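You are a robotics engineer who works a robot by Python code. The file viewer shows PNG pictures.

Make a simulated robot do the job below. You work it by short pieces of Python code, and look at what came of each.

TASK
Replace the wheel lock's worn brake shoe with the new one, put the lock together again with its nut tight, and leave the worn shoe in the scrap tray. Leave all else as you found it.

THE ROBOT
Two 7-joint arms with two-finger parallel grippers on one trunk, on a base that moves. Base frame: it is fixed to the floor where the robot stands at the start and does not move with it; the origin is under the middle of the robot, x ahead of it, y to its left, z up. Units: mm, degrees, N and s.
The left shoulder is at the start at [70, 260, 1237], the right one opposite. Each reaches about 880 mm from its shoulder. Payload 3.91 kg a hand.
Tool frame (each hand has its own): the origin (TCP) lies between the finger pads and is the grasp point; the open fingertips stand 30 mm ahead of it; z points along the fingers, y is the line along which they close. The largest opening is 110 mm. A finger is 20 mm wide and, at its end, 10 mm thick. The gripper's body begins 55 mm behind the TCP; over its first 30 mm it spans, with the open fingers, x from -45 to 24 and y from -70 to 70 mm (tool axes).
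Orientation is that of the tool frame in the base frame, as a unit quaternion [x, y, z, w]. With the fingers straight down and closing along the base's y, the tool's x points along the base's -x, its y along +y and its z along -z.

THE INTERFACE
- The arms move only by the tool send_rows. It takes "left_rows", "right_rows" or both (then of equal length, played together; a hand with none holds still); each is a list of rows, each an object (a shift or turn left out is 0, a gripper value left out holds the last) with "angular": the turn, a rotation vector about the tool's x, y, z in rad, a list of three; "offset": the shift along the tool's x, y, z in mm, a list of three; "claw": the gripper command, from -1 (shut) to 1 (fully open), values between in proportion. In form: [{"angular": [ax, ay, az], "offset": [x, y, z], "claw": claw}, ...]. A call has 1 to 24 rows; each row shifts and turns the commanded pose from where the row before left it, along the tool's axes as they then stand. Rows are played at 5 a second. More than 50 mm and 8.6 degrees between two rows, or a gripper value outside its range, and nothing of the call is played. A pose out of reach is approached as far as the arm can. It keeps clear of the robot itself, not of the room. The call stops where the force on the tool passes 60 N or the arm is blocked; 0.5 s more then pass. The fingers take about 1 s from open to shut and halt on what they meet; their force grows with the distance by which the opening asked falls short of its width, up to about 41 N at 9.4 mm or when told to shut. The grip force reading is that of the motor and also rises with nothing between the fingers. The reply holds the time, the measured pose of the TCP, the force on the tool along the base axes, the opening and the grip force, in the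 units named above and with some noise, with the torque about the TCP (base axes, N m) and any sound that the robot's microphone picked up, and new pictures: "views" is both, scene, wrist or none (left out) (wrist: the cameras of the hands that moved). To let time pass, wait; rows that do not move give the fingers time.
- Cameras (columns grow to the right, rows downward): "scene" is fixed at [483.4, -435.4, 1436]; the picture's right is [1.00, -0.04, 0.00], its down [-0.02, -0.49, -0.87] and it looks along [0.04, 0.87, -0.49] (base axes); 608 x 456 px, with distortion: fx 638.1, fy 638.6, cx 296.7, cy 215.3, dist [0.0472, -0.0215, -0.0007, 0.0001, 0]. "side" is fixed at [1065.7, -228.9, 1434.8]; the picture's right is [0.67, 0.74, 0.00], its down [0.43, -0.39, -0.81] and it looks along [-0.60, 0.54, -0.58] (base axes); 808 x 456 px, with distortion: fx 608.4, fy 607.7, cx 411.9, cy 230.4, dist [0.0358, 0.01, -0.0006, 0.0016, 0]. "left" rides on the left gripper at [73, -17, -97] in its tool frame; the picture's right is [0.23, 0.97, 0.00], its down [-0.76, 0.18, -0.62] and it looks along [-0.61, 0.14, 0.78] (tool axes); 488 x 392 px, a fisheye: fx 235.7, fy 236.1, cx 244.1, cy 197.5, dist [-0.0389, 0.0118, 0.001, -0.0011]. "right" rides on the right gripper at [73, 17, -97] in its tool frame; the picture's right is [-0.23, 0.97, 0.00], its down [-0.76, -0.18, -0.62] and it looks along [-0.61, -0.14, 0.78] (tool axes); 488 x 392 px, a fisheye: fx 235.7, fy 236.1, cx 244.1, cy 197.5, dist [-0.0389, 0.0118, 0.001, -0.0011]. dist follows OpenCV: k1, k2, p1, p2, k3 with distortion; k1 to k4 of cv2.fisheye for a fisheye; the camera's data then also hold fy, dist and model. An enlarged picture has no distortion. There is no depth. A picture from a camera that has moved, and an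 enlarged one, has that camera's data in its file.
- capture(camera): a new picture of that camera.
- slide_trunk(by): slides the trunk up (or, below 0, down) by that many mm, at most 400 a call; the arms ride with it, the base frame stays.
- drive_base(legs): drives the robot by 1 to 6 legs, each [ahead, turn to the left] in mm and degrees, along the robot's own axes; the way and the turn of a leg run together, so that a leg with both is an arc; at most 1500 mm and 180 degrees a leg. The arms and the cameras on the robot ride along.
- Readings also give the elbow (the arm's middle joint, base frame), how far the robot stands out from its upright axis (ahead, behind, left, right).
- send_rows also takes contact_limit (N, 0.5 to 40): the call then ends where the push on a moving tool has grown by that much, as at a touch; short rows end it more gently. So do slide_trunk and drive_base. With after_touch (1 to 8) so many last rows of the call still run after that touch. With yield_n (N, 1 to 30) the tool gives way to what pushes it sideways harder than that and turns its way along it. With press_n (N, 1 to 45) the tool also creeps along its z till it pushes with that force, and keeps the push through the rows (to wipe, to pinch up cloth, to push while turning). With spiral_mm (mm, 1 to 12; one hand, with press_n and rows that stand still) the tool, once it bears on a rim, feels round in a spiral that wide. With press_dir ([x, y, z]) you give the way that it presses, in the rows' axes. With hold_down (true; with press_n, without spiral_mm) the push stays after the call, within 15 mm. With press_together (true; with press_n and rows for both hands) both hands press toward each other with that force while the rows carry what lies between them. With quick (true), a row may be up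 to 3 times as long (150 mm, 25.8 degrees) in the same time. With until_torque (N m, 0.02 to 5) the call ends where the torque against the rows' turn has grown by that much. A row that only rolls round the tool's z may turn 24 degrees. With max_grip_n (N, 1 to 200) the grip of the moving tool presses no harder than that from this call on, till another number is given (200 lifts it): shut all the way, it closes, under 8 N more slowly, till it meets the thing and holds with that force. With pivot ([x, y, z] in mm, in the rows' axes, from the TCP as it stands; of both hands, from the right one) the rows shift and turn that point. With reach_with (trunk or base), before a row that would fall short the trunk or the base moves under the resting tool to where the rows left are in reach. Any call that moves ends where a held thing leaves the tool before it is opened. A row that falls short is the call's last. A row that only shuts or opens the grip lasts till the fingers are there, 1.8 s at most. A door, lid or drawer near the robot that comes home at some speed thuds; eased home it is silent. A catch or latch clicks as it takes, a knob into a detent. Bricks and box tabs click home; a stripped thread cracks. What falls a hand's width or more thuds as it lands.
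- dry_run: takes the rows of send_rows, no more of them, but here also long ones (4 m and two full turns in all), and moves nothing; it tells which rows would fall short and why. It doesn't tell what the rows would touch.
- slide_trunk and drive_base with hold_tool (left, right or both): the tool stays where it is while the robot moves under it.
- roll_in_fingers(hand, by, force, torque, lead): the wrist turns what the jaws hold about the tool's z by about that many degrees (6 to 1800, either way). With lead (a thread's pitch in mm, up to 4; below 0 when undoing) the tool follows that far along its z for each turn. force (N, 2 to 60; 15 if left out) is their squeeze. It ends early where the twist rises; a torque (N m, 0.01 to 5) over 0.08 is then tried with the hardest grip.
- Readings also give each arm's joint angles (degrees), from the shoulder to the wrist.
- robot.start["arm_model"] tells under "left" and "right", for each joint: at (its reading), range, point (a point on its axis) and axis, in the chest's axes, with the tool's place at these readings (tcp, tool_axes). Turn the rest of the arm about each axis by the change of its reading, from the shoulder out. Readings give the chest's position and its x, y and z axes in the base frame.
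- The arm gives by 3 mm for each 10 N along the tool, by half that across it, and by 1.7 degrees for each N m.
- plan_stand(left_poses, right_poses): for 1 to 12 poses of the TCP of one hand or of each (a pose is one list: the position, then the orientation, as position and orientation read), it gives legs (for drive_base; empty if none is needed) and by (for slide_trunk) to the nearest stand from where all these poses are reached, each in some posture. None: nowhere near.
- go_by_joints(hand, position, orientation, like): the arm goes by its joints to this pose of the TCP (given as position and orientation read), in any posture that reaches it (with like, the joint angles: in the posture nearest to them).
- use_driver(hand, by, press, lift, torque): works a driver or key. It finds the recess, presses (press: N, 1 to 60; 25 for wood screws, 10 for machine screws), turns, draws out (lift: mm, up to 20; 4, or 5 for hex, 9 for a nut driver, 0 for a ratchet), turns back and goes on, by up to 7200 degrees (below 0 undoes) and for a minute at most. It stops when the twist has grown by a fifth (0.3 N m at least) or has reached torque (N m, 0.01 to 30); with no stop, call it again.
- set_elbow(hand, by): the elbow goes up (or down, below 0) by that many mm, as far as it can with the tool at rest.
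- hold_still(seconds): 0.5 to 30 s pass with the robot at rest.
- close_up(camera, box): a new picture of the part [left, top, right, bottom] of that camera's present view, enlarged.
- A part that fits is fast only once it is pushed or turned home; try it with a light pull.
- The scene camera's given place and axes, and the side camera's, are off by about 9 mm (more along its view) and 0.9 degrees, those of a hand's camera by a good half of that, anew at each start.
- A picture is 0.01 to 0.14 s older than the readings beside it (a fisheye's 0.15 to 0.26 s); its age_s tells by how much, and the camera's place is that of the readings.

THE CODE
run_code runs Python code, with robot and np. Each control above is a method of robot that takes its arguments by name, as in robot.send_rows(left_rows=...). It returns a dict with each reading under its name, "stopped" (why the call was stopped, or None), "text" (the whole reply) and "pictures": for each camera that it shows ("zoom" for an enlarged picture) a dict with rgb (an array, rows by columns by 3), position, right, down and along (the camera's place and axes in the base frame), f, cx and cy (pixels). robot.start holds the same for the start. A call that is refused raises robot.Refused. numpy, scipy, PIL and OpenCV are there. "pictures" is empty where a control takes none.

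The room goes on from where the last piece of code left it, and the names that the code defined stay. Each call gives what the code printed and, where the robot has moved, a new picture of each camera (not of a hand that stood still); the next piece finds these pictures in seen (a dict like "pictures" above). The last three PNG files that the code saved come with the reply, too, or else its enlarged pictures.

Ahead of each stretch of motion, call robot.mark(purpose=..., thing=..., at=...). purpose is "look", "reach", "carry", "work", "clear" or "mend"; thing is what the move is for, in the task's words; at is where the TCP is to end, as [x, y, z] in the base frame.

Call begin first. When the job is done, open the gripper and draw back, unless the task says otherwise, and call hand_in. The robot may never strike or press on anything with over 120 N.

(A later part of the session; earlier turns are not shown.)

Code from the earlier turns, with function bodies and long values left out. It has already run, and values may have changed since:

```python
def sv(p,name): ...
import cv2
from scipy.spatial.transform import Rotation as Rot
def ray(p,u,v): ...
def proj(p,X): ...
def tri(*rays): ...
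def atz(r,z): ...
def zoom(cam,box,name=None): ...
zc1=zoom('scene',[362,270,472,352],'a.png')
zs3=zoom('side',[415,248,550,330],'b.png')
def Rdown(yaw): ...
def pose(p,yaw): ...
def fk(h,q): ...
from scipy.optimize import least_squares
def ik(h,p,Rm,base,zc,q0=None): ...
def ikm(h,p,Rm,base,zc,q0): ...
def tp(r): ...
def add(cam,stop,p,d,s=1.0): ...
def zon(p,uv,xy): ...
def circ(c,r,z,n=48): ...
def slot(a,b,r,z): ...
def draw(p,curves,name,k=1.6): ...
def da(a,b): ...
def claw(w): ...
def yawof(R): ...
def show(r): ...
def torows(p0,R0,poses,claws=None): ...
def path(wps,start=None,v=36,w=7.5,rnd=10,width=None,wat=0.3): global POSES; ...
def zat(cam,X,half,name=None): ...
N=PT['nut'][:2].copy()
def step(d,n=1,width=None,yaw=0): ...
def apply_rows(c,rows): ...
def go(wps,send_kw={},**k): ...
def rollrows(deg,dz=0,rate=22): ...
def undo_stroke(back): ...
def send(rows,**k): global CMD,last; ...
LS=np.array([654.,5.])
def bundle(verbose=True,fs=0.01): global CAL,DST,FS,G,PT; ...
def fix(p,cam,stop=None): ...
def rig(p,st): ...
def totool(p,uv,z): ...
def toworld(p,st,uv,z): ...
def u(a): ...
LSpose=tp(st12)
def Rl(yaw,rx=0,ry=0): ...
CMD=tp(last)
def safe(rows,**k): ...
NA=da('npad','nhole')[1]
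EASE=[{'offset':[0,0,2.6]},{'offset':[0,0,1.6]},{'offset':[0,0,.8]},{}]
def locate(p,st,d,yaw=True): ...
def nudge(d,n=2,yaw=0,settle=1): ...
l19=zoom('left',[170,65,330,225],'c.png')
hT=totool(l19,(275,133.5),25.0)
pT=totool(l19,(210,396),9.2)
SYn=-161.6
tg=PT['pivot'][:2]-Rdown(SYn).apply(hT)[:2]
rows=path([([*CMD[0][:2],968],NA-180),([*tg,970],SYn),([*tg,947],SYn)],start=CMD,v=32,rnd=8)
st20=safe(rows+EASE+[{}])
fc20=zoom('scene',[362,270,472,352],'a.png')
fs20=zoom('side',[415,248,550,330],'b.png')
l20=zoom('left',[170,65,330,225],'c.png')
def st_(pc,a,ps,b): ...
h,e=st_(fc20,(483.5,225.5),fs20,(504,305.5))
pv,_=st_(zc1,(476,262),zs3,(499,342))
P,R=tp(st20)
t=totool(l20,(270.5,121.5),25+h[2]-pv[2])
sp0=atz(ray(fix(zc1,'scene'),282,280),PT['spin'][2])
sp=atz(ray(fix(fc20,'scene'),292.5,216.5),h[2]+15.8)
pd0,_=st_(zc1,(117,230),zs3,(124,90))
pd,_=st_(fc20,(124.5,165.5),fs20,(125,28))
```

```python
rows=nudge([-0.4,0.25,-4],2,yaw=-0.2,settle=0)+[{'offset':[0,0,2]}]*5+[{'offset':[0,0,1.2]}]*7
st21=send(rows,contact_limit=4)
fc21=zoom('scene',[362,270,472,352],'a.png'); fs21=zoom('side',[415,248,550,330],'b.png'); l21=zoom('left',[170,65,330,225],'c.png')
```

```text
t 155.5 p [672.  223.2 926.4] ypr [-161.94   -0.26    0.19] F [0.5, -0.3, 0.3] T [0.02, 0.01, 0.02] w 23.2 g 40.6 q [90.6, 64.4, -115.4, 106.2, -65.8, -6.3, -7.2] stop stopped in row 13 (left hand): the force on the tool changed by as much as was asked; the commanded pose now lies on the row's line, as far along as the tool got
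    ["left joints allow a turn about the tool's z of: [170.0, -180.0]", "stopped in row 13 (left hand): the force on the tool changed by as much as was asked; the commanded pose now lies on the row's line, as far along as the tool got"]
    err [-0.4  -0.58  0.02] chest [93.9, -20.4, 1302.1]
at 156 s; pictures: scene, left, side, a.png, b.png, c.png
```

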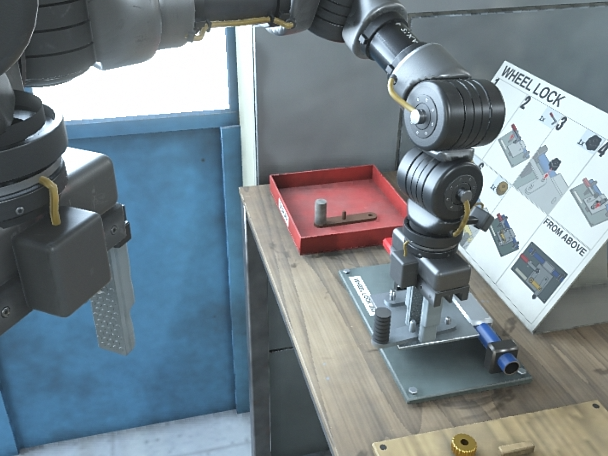

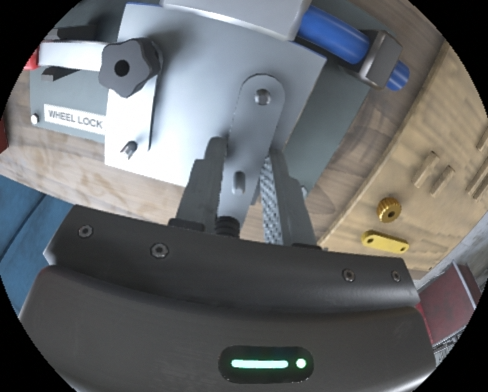

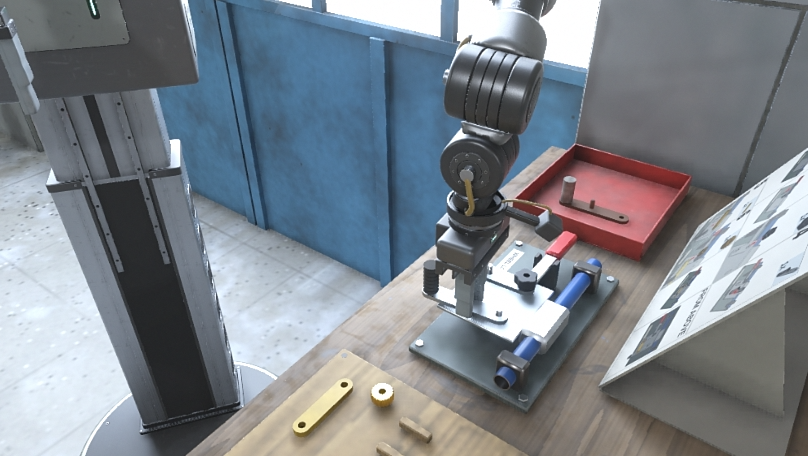

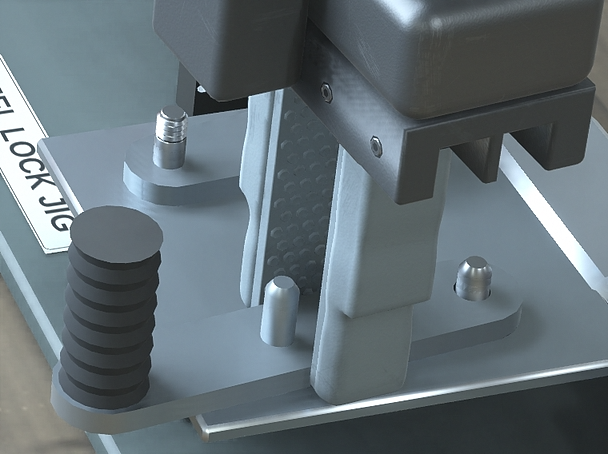

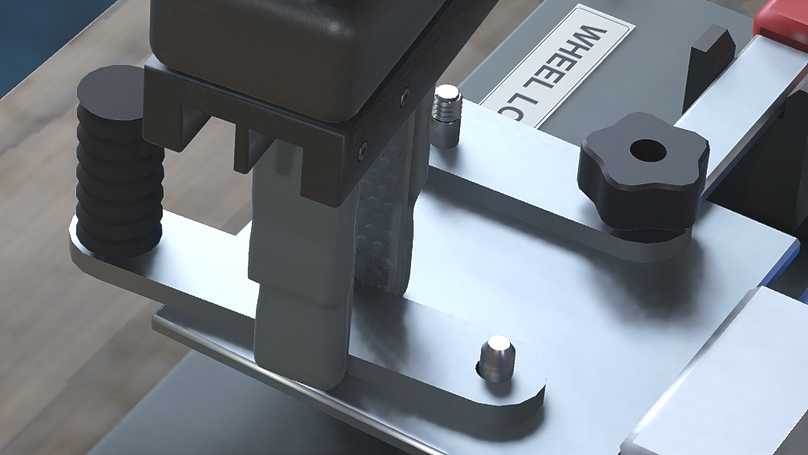

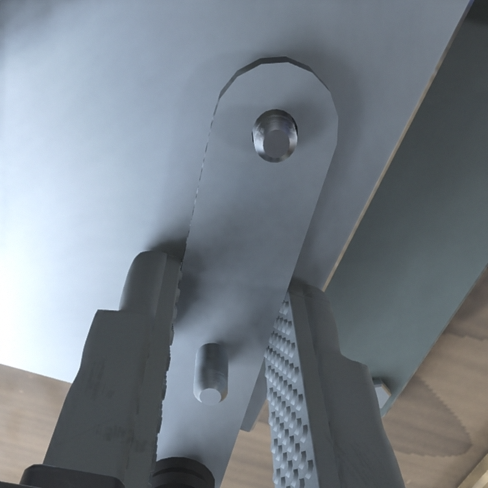

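```python
robot.mark(purpose='clear',thing='new brake shoe',at=[672,224,985])
send([{'claw':claw(36)}])
LG=LSpose[0][:2]+[0.2,0]
robot.mark(purpose='reach',thing='link',at=[*map(float,LG),890.5])
rows=path([([*CMD[0][:2],990],SYn),([*LG,945],-78.1),([*LG,896.3],-78.1)],start=CMD,rnd=8)
st22=safe(rows+EASE+[{}])
fc22=zoom('scene',[362,270,472,352],'a.png'); fs22=zoom('side',[415,248,550,330],'b.png'); l22=zoom('left',[170,75,330,235],'c.png')
```

```text
t 156.3 p [672.2 223.3 926.2] ypr [-161.94   -0.26    0.19] F [-0.6, 0.2, 0.2] T [0.0, 0.01, 0.0] w 36.3 g 0.0 q [90.6, 64.4, -115.4, 106.1, -65.8, -6.3, -7.3] stop None
    ["left joints allow a turn about the tool's z of: [170.0, -180.0]"]
    err [-0.2  -0.48 -0.18] chest [94.0, -20.4, 1302.1]
t 160.8 p [653.5   2.7 892.9] ypr [-78.55  -0.16  -0.02] F [0.0, -0.3, 0.0] T [0.0, 0.0, -0.02] w 36.3 g 0.0 q [83.5, 32.9, -110.4, 97.4, -66.7, -8.5, 99.8] stop None
    ["left joints allow a turn about the tool's z of: [280.0, -70.0]"]
    err [-0.9 -1.6  1.6] chest [93.9, -20.6, 1302.1]
at 161 s; pictures: scene, left, side, a.png, b.png, c.png
```

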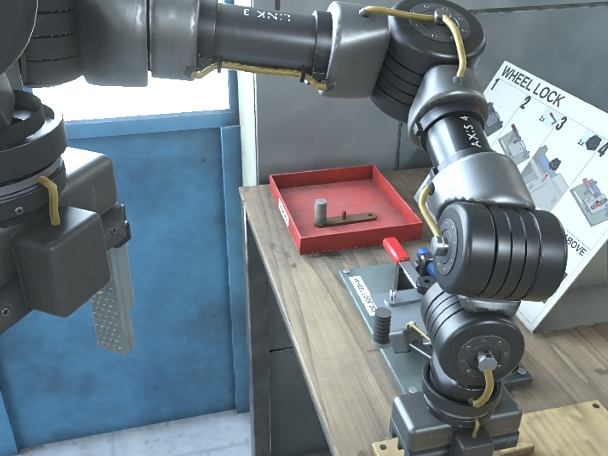

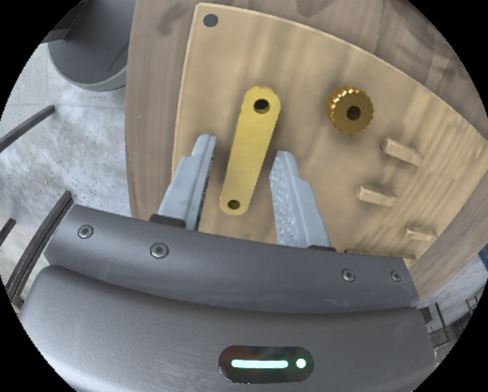

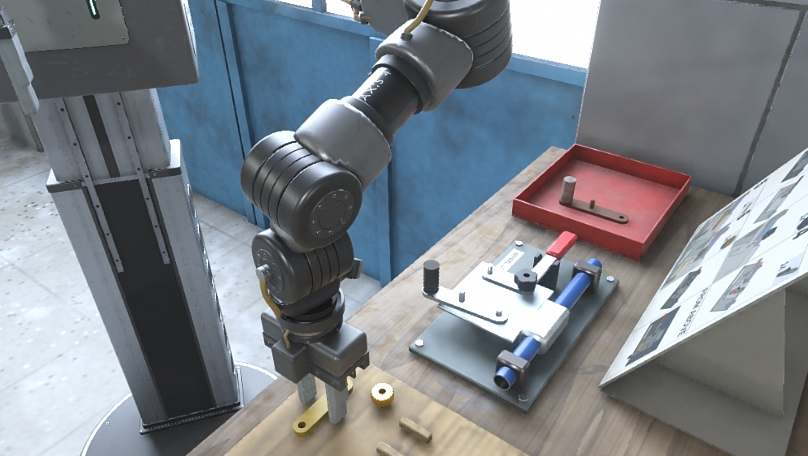

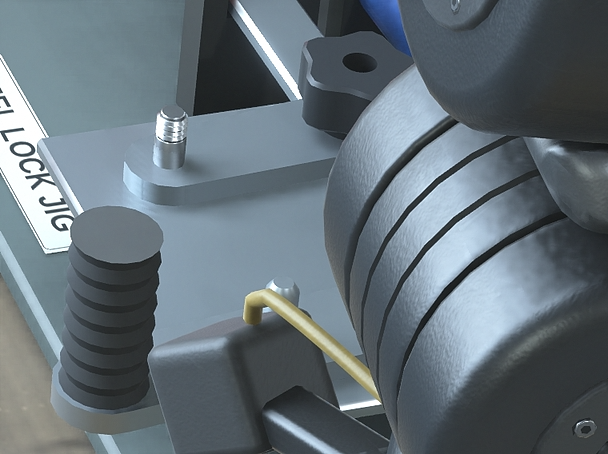

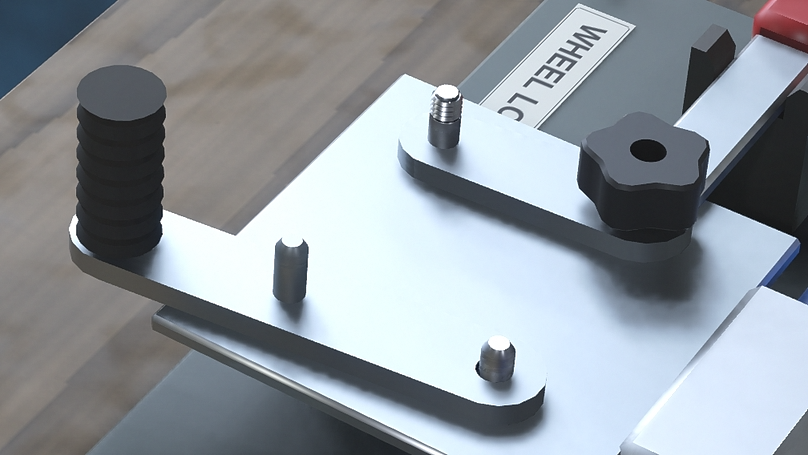

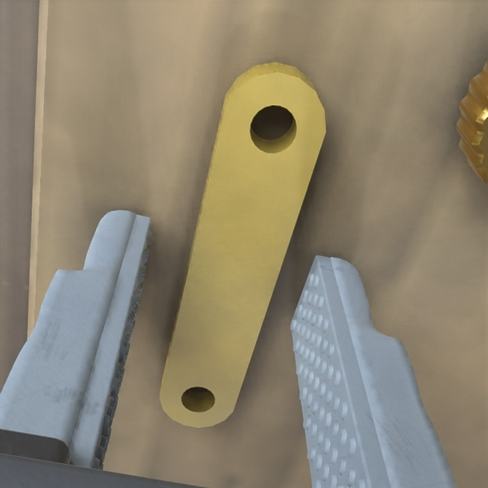

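```python
rows=nudge([0.6,0.8,-1.4],2,yaw=0.3,settle=0)+[{'claw':-1},{},{}]
st23=send(rows,max_grip_n=30)
l23=zoom('left',[170,75,330,235],'c.png'); zs23=zat('side',[*LS,868],45,'b.png')
npin,_=st_(fc21,(282.5,282),fs22,(292,240.5)); opin,_=st_(zc1,(282,280),zs3,(294,240)); print(npin-opin)
print(atz(ray(fix(fs22,'side'),292,240.5),916.2)-atz(ray(fix(zs3,'side'),294,240),916.2), atz(ray(fix(fc21,'scene'),282.5,282),916.2)-atz(ray(fix(zc1,'scene'),282,280),916.2))
```

```text
t 162.9 p [654.7   4.1 891.6] ypr [-78.23  -0.16  -0.02] F [0.6, -0.4, 1.2] T [0.03, -0.02, -0.02] w 19.0 g 24.3 q [83.3, 33.0, -110.4, 97.1, -66.5, -8.5, 99.5] stop None
    ["left joints allow a turn about the tool's z of: [280.0, -70.0]"]
    err [-0.3 -1.   1.7] chest [93.9, -20.5, 1302.1]
[-0.05 -0.67  0.07]
[-0.19 -0.47  0.  ] [-0.03 -0.73  0.  ]
at 163 s; pictures: scene, left, side, c.png, b.png
```

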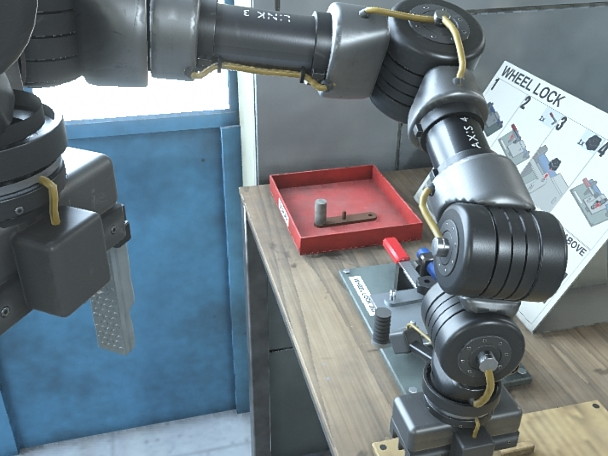

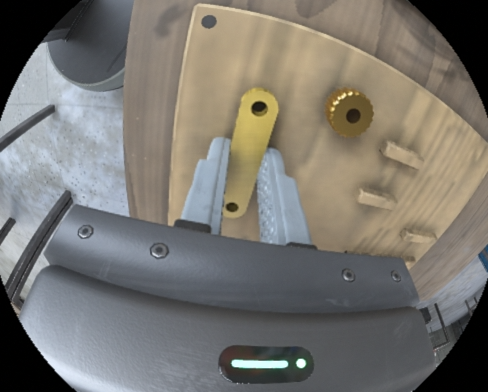

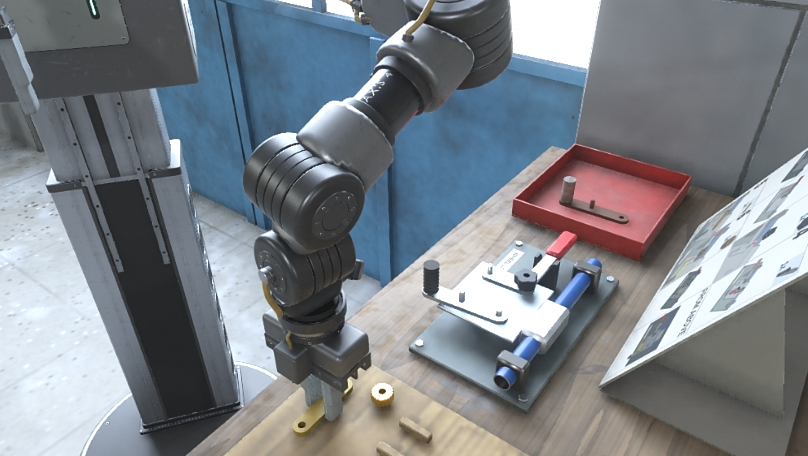

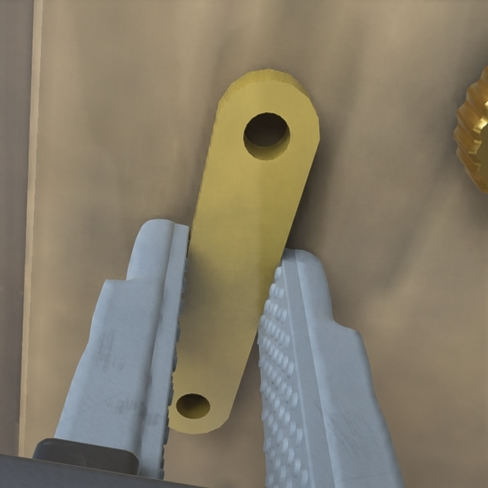

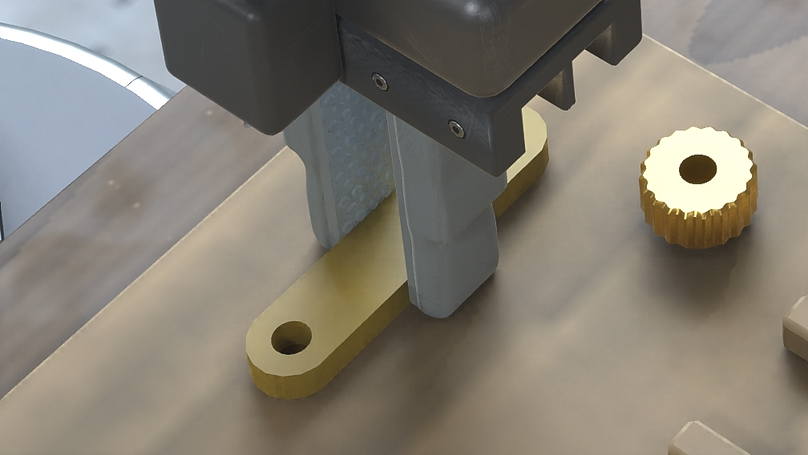

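```python
h1=totool(l23,(267,136.5),23.7); h2=totool(l23,(193.5,405.5),23.7); print(h1,h2)
NP=PT['spin']+[-0.08,-0.62,0]; ST=PT['stud']
LYn=np.degrees(np.arctan2(*(ST-NP)[1::-1]))-180; tg=((ST+NP)/2-Rdown(LYn).apply((h1+h2)/2))[:2]; print(LYn,tg)
robot.mark(purpose='carry',thing='link',at=[*map(float,tg),932.5])
rows=path([([*CMD[0][:2],945],LYn),([tg[0]+6,130,985],LYn),([*tg,985],LYn),([*tg,955],LYn)],start=CMD,v=32,rnd=8)
st24=safe(rows+EASE+[{}])
fc24=zoom('scene',[362,270,472,352],'a.png'); fs24=zoom('side',[415,248,550,330],'b.png'); l24=zoom('left',[170,75,330,235],'c.png')
```

```text
[33.92 -0.19 23.7 ] [-36.02  -0.16  23.7 ]
-78.38917785747986 [654.49 255.81]
t 166.6 p [653.8 254.2 949.3] ypr [-78.55  -0.25   0.06] F [-0.3, -1.4, -1.3] T [0.04, 0.0, 0.0] w 19.0 g 25.0 q [95.8, 70.8, -117.5, 111.6, -68.4, -6.1, 74.9] stop None
    ["left joints allow a turn about the tool's z of: [250.0, -90.0]"]
    err [-0.69 -1.61 -0.7 ] chest [94.1, -20.2, 1302.3]
at 167 s; pictures: scene, left, side, a.png, b.png, c.png
```

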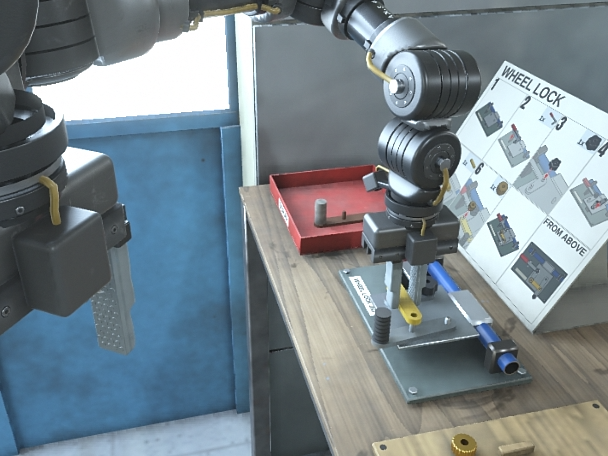

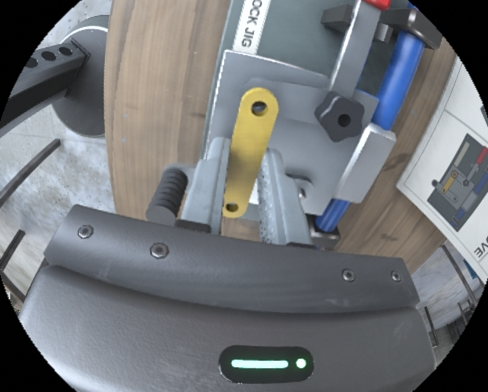

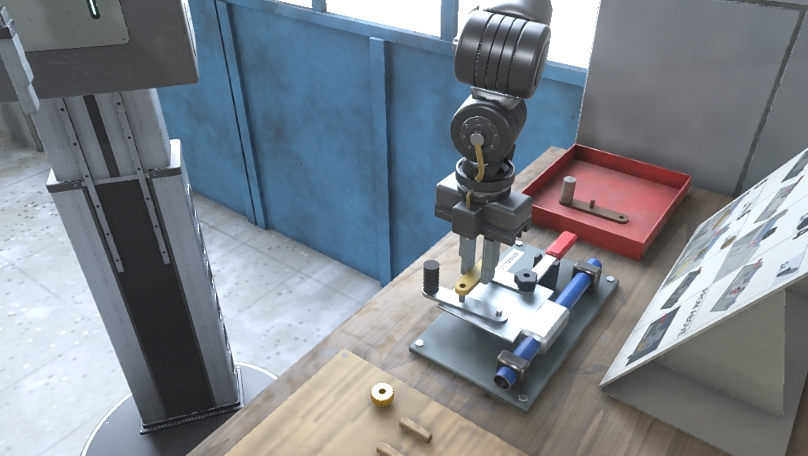

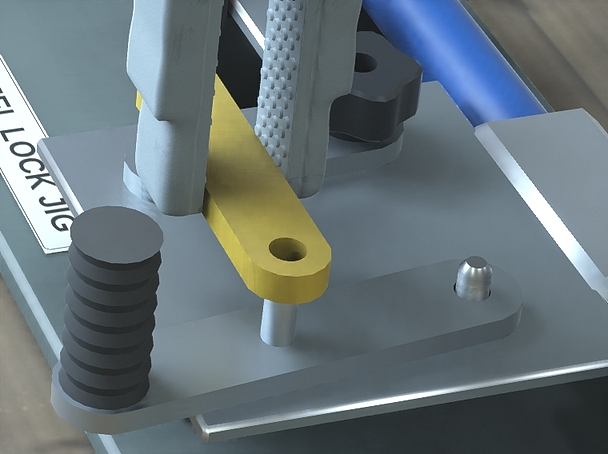

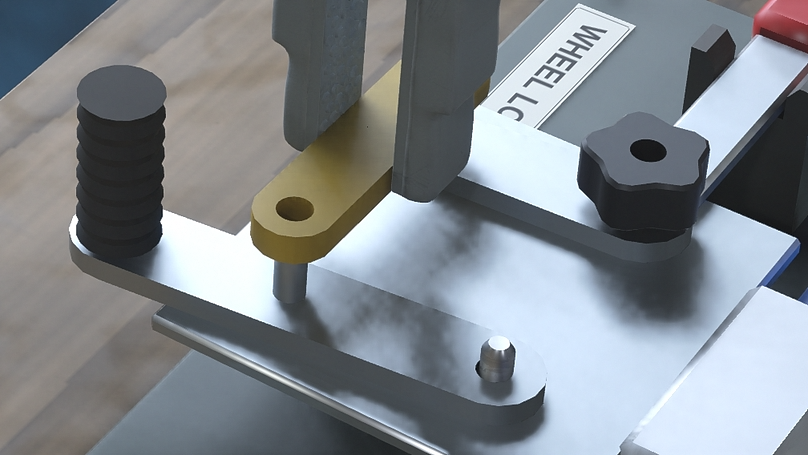

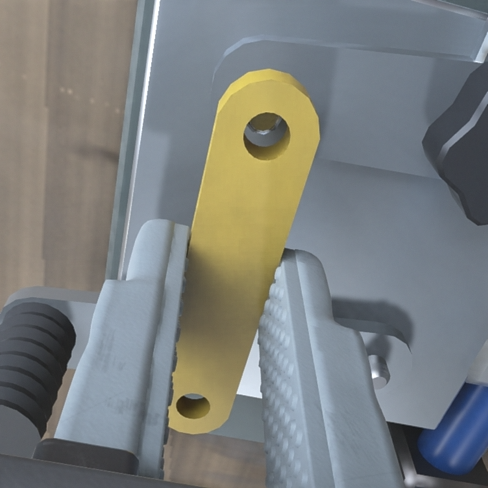

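```python
h,e=st_(fc24,(288.5,249.5),fs24,(295,208.5)); print(h,e,'hole2-pin',h-npin)
P,R=tp(st24)
t=totool(l24,(264,119.5),23.7+(h[2]-npin[2])+0.7); print('hole1-stud',R.apply(h1-t))
l24b=zoom('left',[225,70,295,140],'c.png')
```

```text
[661.74 220.23 925.81] [0.15, 0.15] hole2-pin [ 0.41 -0.1   9.76]
hole1-stud [ 0.13  0.06 10.46]
at 167 s; pictures: c.png
```

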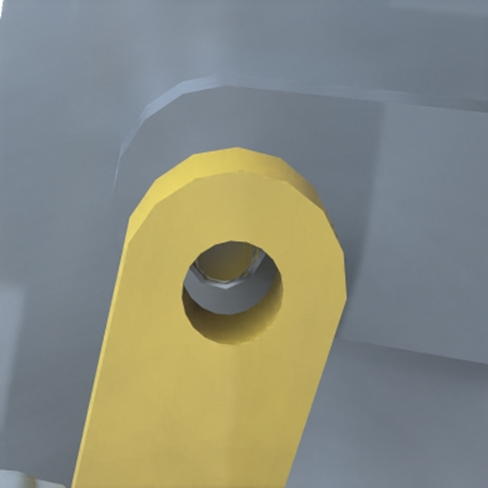

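```python
rows=nudge([-0.2,0.3,-2.6],2,settle=0)+[{'offset':[0,0,1.5]}]*2+[{'offset':[0,0,2]}]*4+[{'offset':[0,0,1.2]}]*7
st25=send(rows,contact_limit=5)
fc25=zoom('scene',[362,270,472,352],'a.png'); fs25=zoom('side',[415,248,550,330],'b.png'); l25=zoom('left',[170,75,330,235],'c.png')
```

```text
t 170.0 p [655.2 256.1 932.4] ypr [-78.55  -0.25   0.06] F [0.1, 0.1, 1.4] T [0.03, 0.01, -0.01] w 19.0 g 24.3 q [93.0, 70.3, -117.8, 110.1, -65.8, -7.4, 73.7] stop stopped in row 15 (left hand): the force on the tool changed by as much as was asked; the commanded pose now lies on the row's line, as far along as the tool got
    ["left joints allow a turn about the tool's z of: [250.0, -100.0]", "stopped in row 15 (left hand): the force on the tool changed by as much as was asked; the commanded pose now lies on the row's line, as far along as the tool got"]
    err [ 0.91 -0.01  0.02] chest [93.9, -20.4, 1302.2]
at 170 s; pictures: scene, left, side, a.png, b.png, c.png
```

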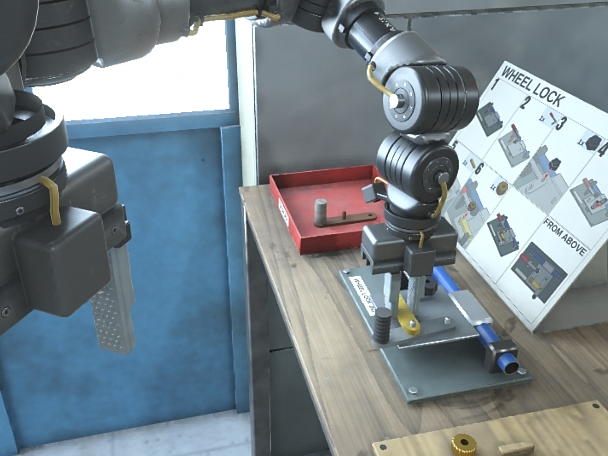

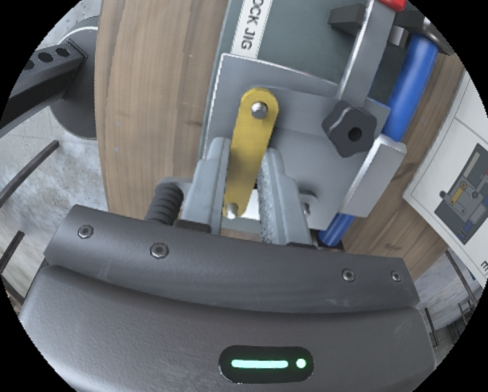

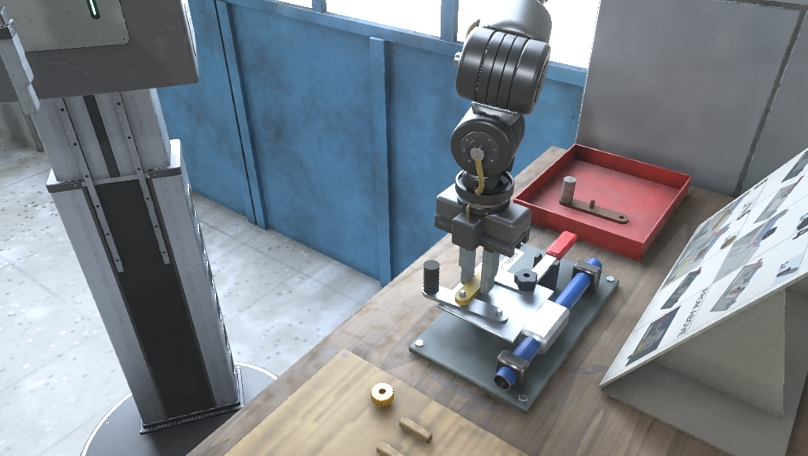

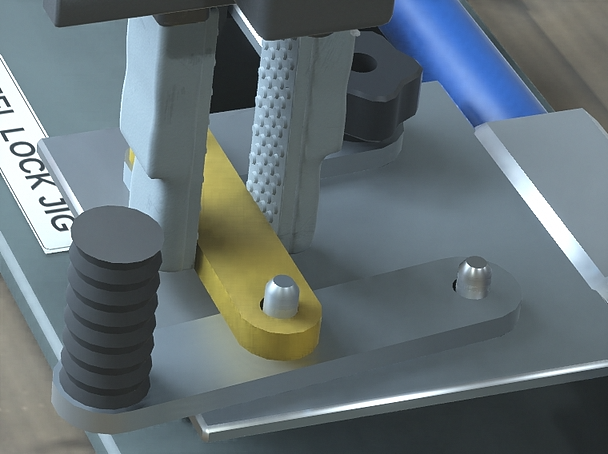

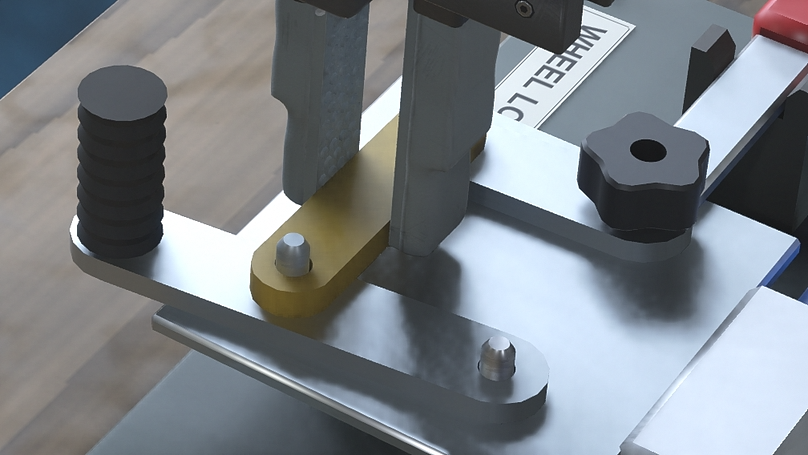

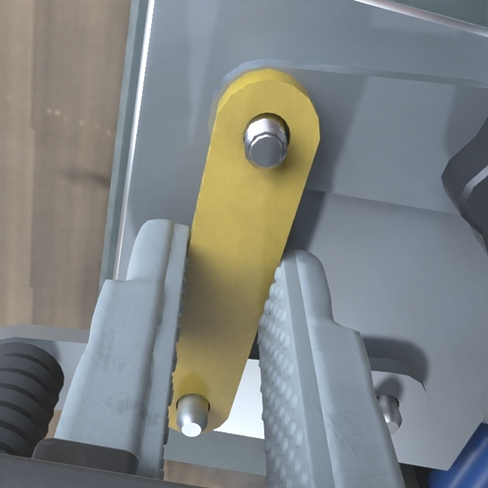

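```python
robot.mark(purpose='clear',thing='link',at=[654.5,256,985])
send([{'claw':claw(37)}])
N2=PT['nut2'][:2]
robot.mark(purpose='reach',thing='nut',at=[*map(float,N2),892.5])
rows=path([([*CMD[0][:2],988],LYn),([672,160,980],-70),([*(N2+[0.3,0.8]),935],-60),([*(N2+[0.3,0.8]),896.5],-60)],start=CMD,rnd=8)
st26=safe(rows+EASE+[{}])
fc26=zat('scene',[*N2,875],40,'a.png'); fs26=zoom('side',[415,248,550,330],'b.png'); l26=zoom('left',[200,120,290,210],'c.png')
print(proj(fix(rig(l26,(np.zeros(3),Rot.identity())),'left'),[0,0,17.5]))
```

```text
t 170.6 p [654.9 255.1 931.4] ypr [-78.55  -0.25   0.06] F [-0.6, -0.1, -0.7] T [0.02, 0.01, -0.02] w 37.4 g 0.0 q [93.0, 70.1, -117.8, 110.1, -65.8, -7.4, 73.9] stop None
    ["left joints allow a turn about the tool's z of: [250.0, -100.0]"]
    err [ 0.61 -1.01 -0.98] chest [94.1, -20.4, 1302.3]
t 173.9 p [689.7  61.7 891.9] ypr [-60.26  -0.26   0.02] F [-0.1, 0.1, -0.5] T [-0.01, 0.04, 0.02] w 37.4 g 0.1 q [85.1, 40.1, -113.0, 94.6, -64.0, -5.8, 108.1] stop None
    ["left joints allow a turn about the tool's z of: [290.0, -70.0]"]
    err [-0.9  -0.72  0.4 ] chest [94.0, -20.6, 1301.6]
[[243.43 269.73]]
at 174 s; pictures: scene, left, side, a.png, b.png, c.png
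```

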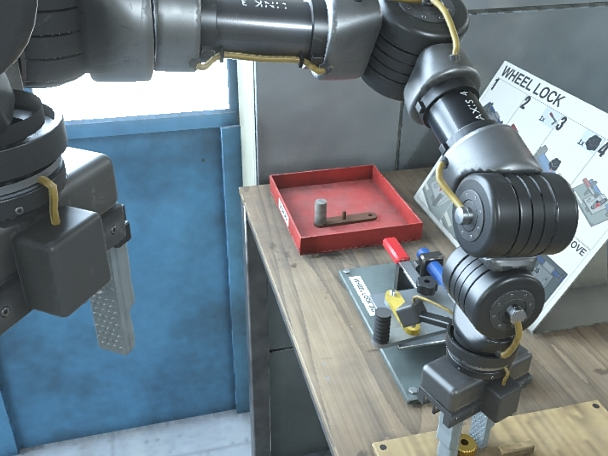

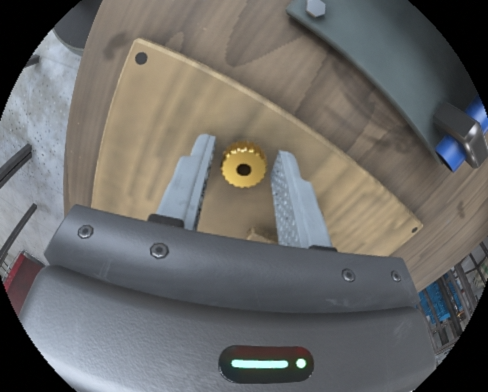

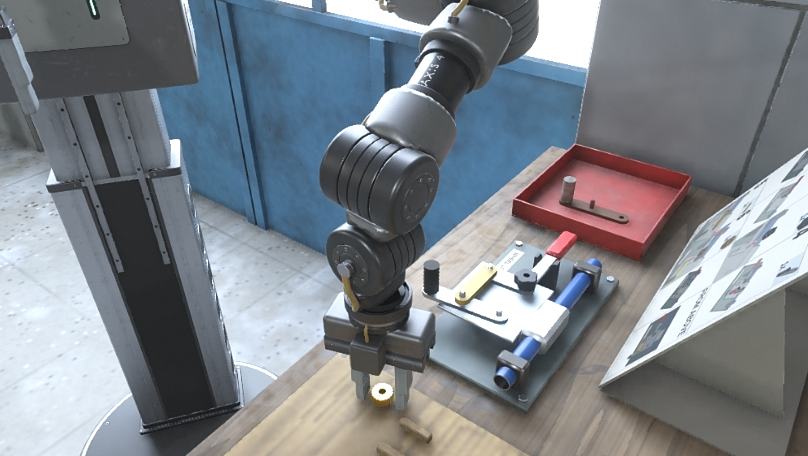

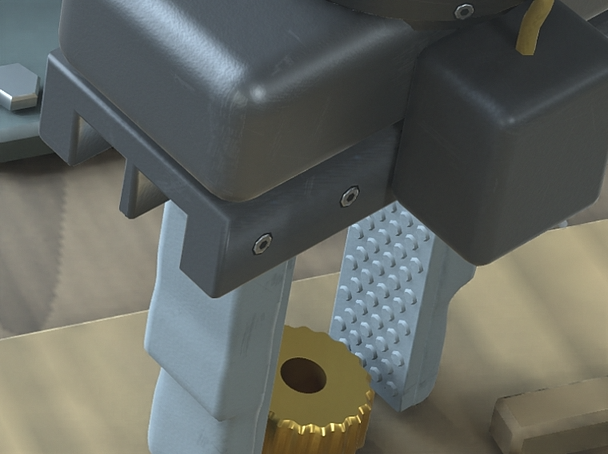

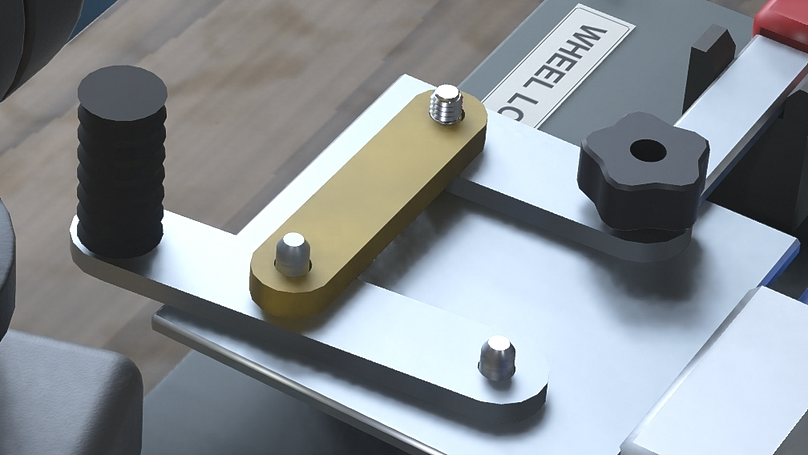

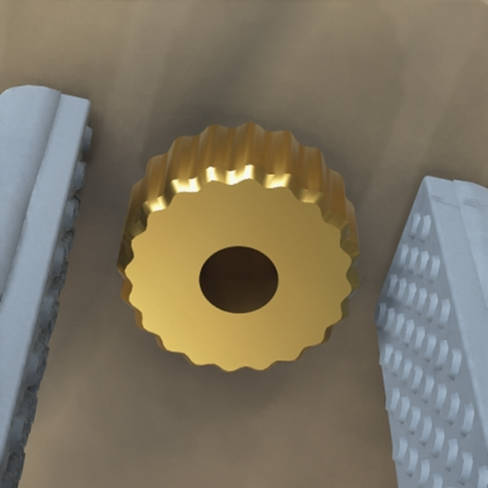

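```python
l26b=zoom('left',[110,30,180,100],'a.png'); l26c=zoom('left',[380,195,450,265],'b.png')
def blob(p,uv,r=60):
    g=cv2.GaussianBlur(p['rgb'].astype(np.float32).mean(2),(0,0),1.2); x,y=int(uv[0]),int(uv[1])
    w=g[max(0,y-r):y+r,max(0,x-r):x+r]; th=(np.percentile(w,5)+np.percentile(w,70))/2
    n,lab=cv2.connectedComponents((g<th).astype(np.uint8)); m=lab==lab[y,x]; ys,xs=np.nonzero(m); return xs.mean(),ys.mean()
P,R=tp(st26)
obs=[(l26,'nut2',(239,279.5))]
for p_,k in ((l26b,'b1'),(l26c,'b2')):
    uv=proj(fix(rig(p_,st26),'left'),PT[k])[0]; b=blob(p_,uv,35); print(k,uv,b); obs.append((p_,k,b))
def locate2(obs,st):
    P,R=tp(st)
    def f(x):
        return np.r_[np.concatenate([proj(fix(rig(p_,(P+x[:3],Rot.from_rotvec(np.radians(x[3:]))*R)),'left'),PT[k] if isinstance(k,str) else k)[0]-np.array(uv) for p_,k,uv in obs]),x[:3]/1.0,x[3:]/.12]
    s=least_squares(f,np.zeros(6)); return P+s.x[:3],s.x,s.fun[:-6]
o=locate2(obs,st26); print(o); print(totool(l26,(239,279.5),o[0][2]-PT['nut2'][2]))
```

```text
b1 [260.49 243.88] (np.float64(259.4276094276094), np.float64(249.97867564534232))
b2 [196.27 217.5 ] (np.float64(190.40823970037454), np.float64(218.87078651685394))
(array([689.78,  62.78, 892.31]), array([ 0.08,  1.08,  0.41, -0.01,  0.06,  0.06]), array([ 0.93, -0.64, -0.85,  0.5 , -0.25,  0.39]))
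[-1.29 -0.19 17.42]
at 174 s; pictures: a.png, b.png
```

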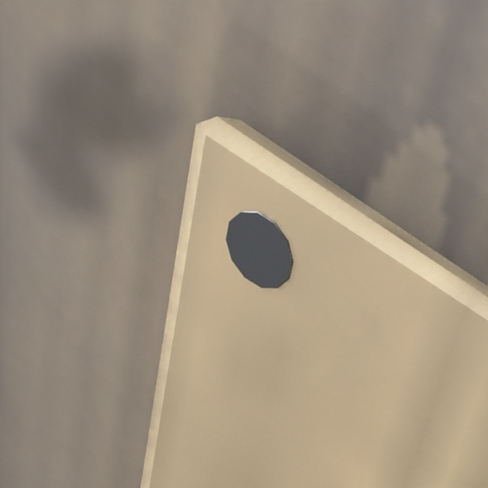

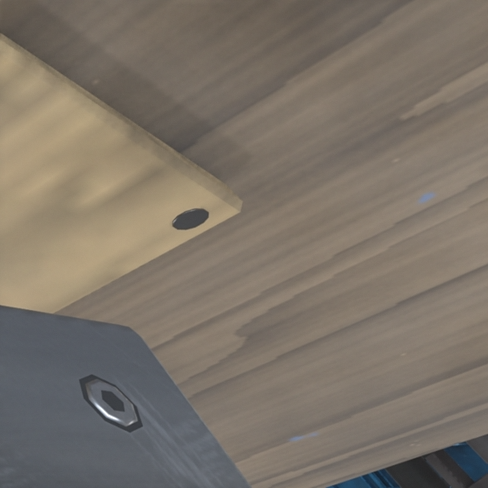

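```python
st27=send([{'offset':[-0.55,0,0]},{'offset':[-0.55,0,0]},{'claw':-1},{},{}],max_grip_n=20)
l27=zoom('left',[200,120,290,210],'c.png'); l27b=zoom('left',[110,30,180,100]); l27c=zoom('left',[380,195,450,265])
uvn=blob(l27,(241,272),70); obs=[]
for p_,k in ((l27b,'b1'),(l27c,'b2')):
    uv=proj(fix(rig(p_,st27),'left'),PT[k])[0]; obs.append((p_,k,blob(p_,uv,35)))
o=locate2(obs,st27); print(uvn,o); nT=totool(l27,uvn,o[0][2]-PT['nut2'][2]); print(nT)
```

```text
t 175.6 p [691.2  60.8 891.9] ypr [-60.26  -0.21  -0.14] F [-0.9, -0.1, 0.4] T [0.0, 0.03, -0.03] w 25.1 g 19.7 q [85.1, 39.9, -113.0, 94.3, -64.0, -5.6, 107.9] stop None
    ["left joints allow a turn about the tool's z of: [290.0, -70.0]"]
    err [ 0.05 -0.67  0.4 ] chest [94.1, -20.4, 1301.6]
(np.float64(240.5214552238806), np.float64(272.8297574626866)) (array([690.91,  61.77, 892.31]), array([-0.29,  0.97,  0.41,  0.01, -0.01,  0.04]), array([-0.04, -0.02,  0.19, -0.08]))
[-0.41 -0.23 17.42]
at 176 s; pictures: scene, left, side, c.png
```

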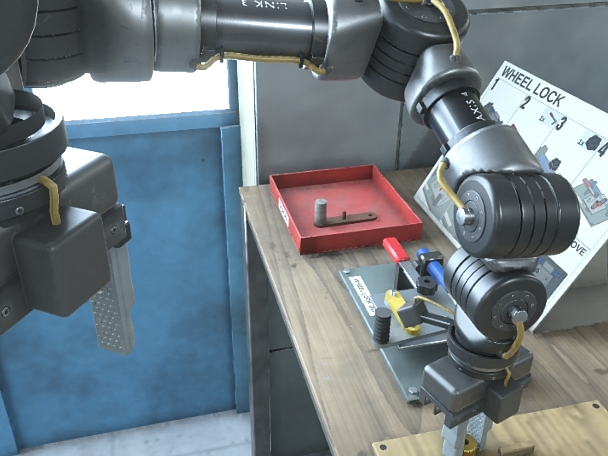

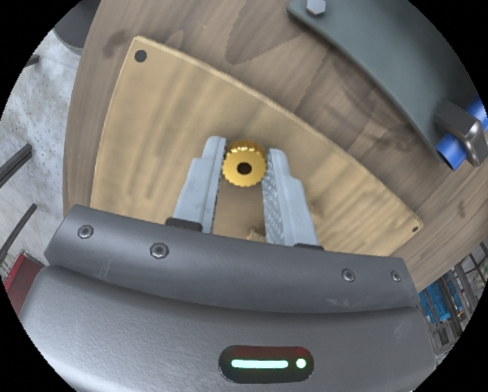

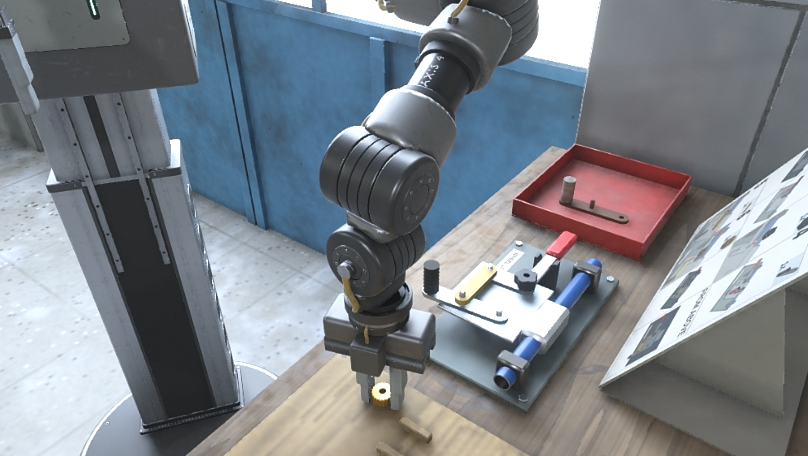

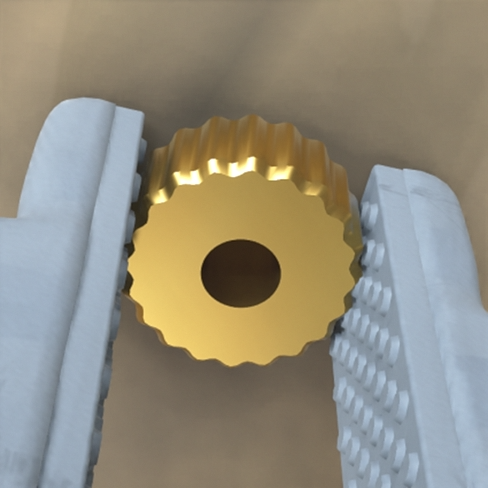

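```python
NY=10; tg=(ST-Rdown(NY).apply(nT))[:2]; print(tg)
robot.mark(purpose='carry',thing='nut',at=[*map(float,tg),947.5])
rows=path([([*CMD[0][:2],935],-58),([672,160,986],-22),([*tg,984],NY),([*tg,957.5],NY)],start=CMD,v=34,rnd=8)
st28=safe(rows+EASE+[{}])
fc28=zat('scene',[*N,925],38,'a.png'); fs28=zat('side',[*N,925],38,'b.png'); l28=zoom('left',[120,100,290,240],'c.png')
```

```text
[646.98 289.5 ]
t 179.5 p [647.7 289.2 951.1] ypr [ 9.76  0.01 -0.11] F [0.2, 0.1, -0.7] T [-0.02, 0.01, 0.01] w 25.1 g 19.6 q [93.4, 76.3, -113.6, 111.7, -70.7, -6.6, 158.1] stop None
    ["left joints allow a turn about the tool's z of: [330.0, -10.0]"]
    err [ 0.72 -0.3  -1.4 ] chest [92.7, -20.2, 1303.6]
at 180 s; pictures: scene, left, side, a.png, b.png, c.png
```

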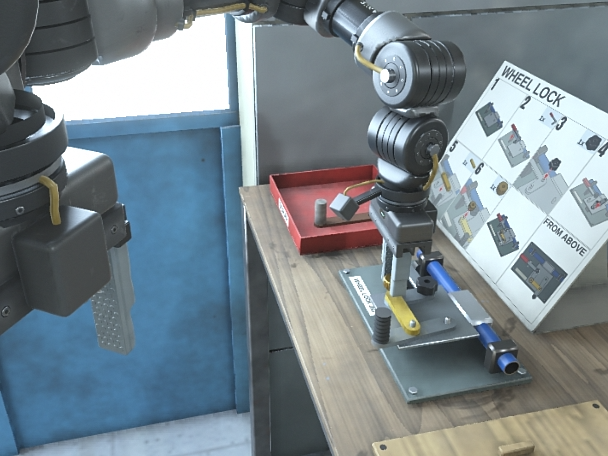

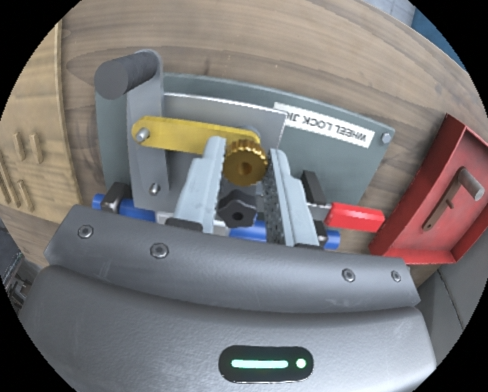

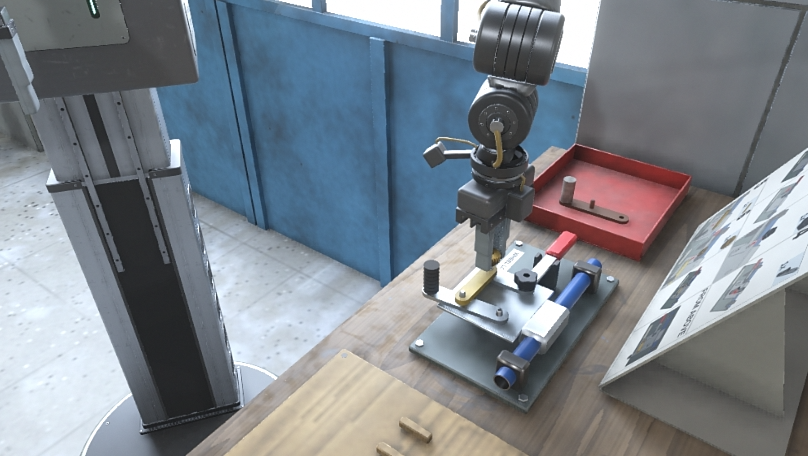

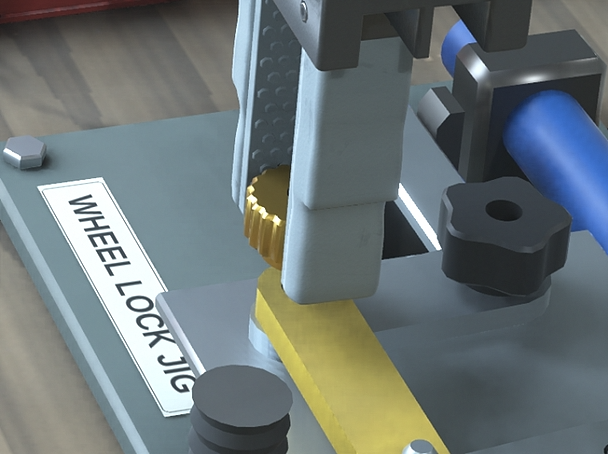

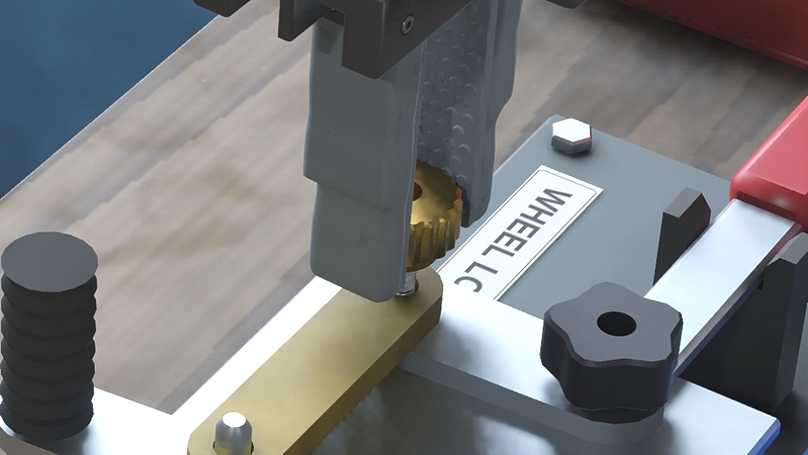

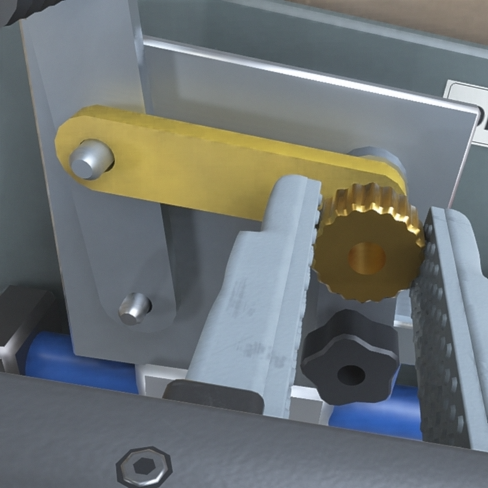

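```python
o=locate2([(l28,'knob',(350.5,375)),(l28,'pivot',(128.5,311))],st28); print(o)
nw=o[0]+tp(st28)[1].apply(totool(l28,(366.5,258.5),17.4)); print(nw,'off',nw[:2]-ST[:2])
cs=[circ(ST,13,nw[2]),circ(ST,4.2,nw[2]),circ(ST,13,nw[2]-12)]
draw(fix(fc28,'scene'),cs,'a.png',1.8); draw(fix(fs28,'side'),cs,'b.png',1.6)
```

```text
(array([648.21, 289.72, 950.86]), array([ 0.51,  0.52, -0.24, -0.1 , -0.04,  0.13]), array([ 0.37, -2.85, -0.28,  2.97]))
[648.82 289.55 933.46] off [1.4 0.2]
at 180 s; pictures: a.png, b.png
```

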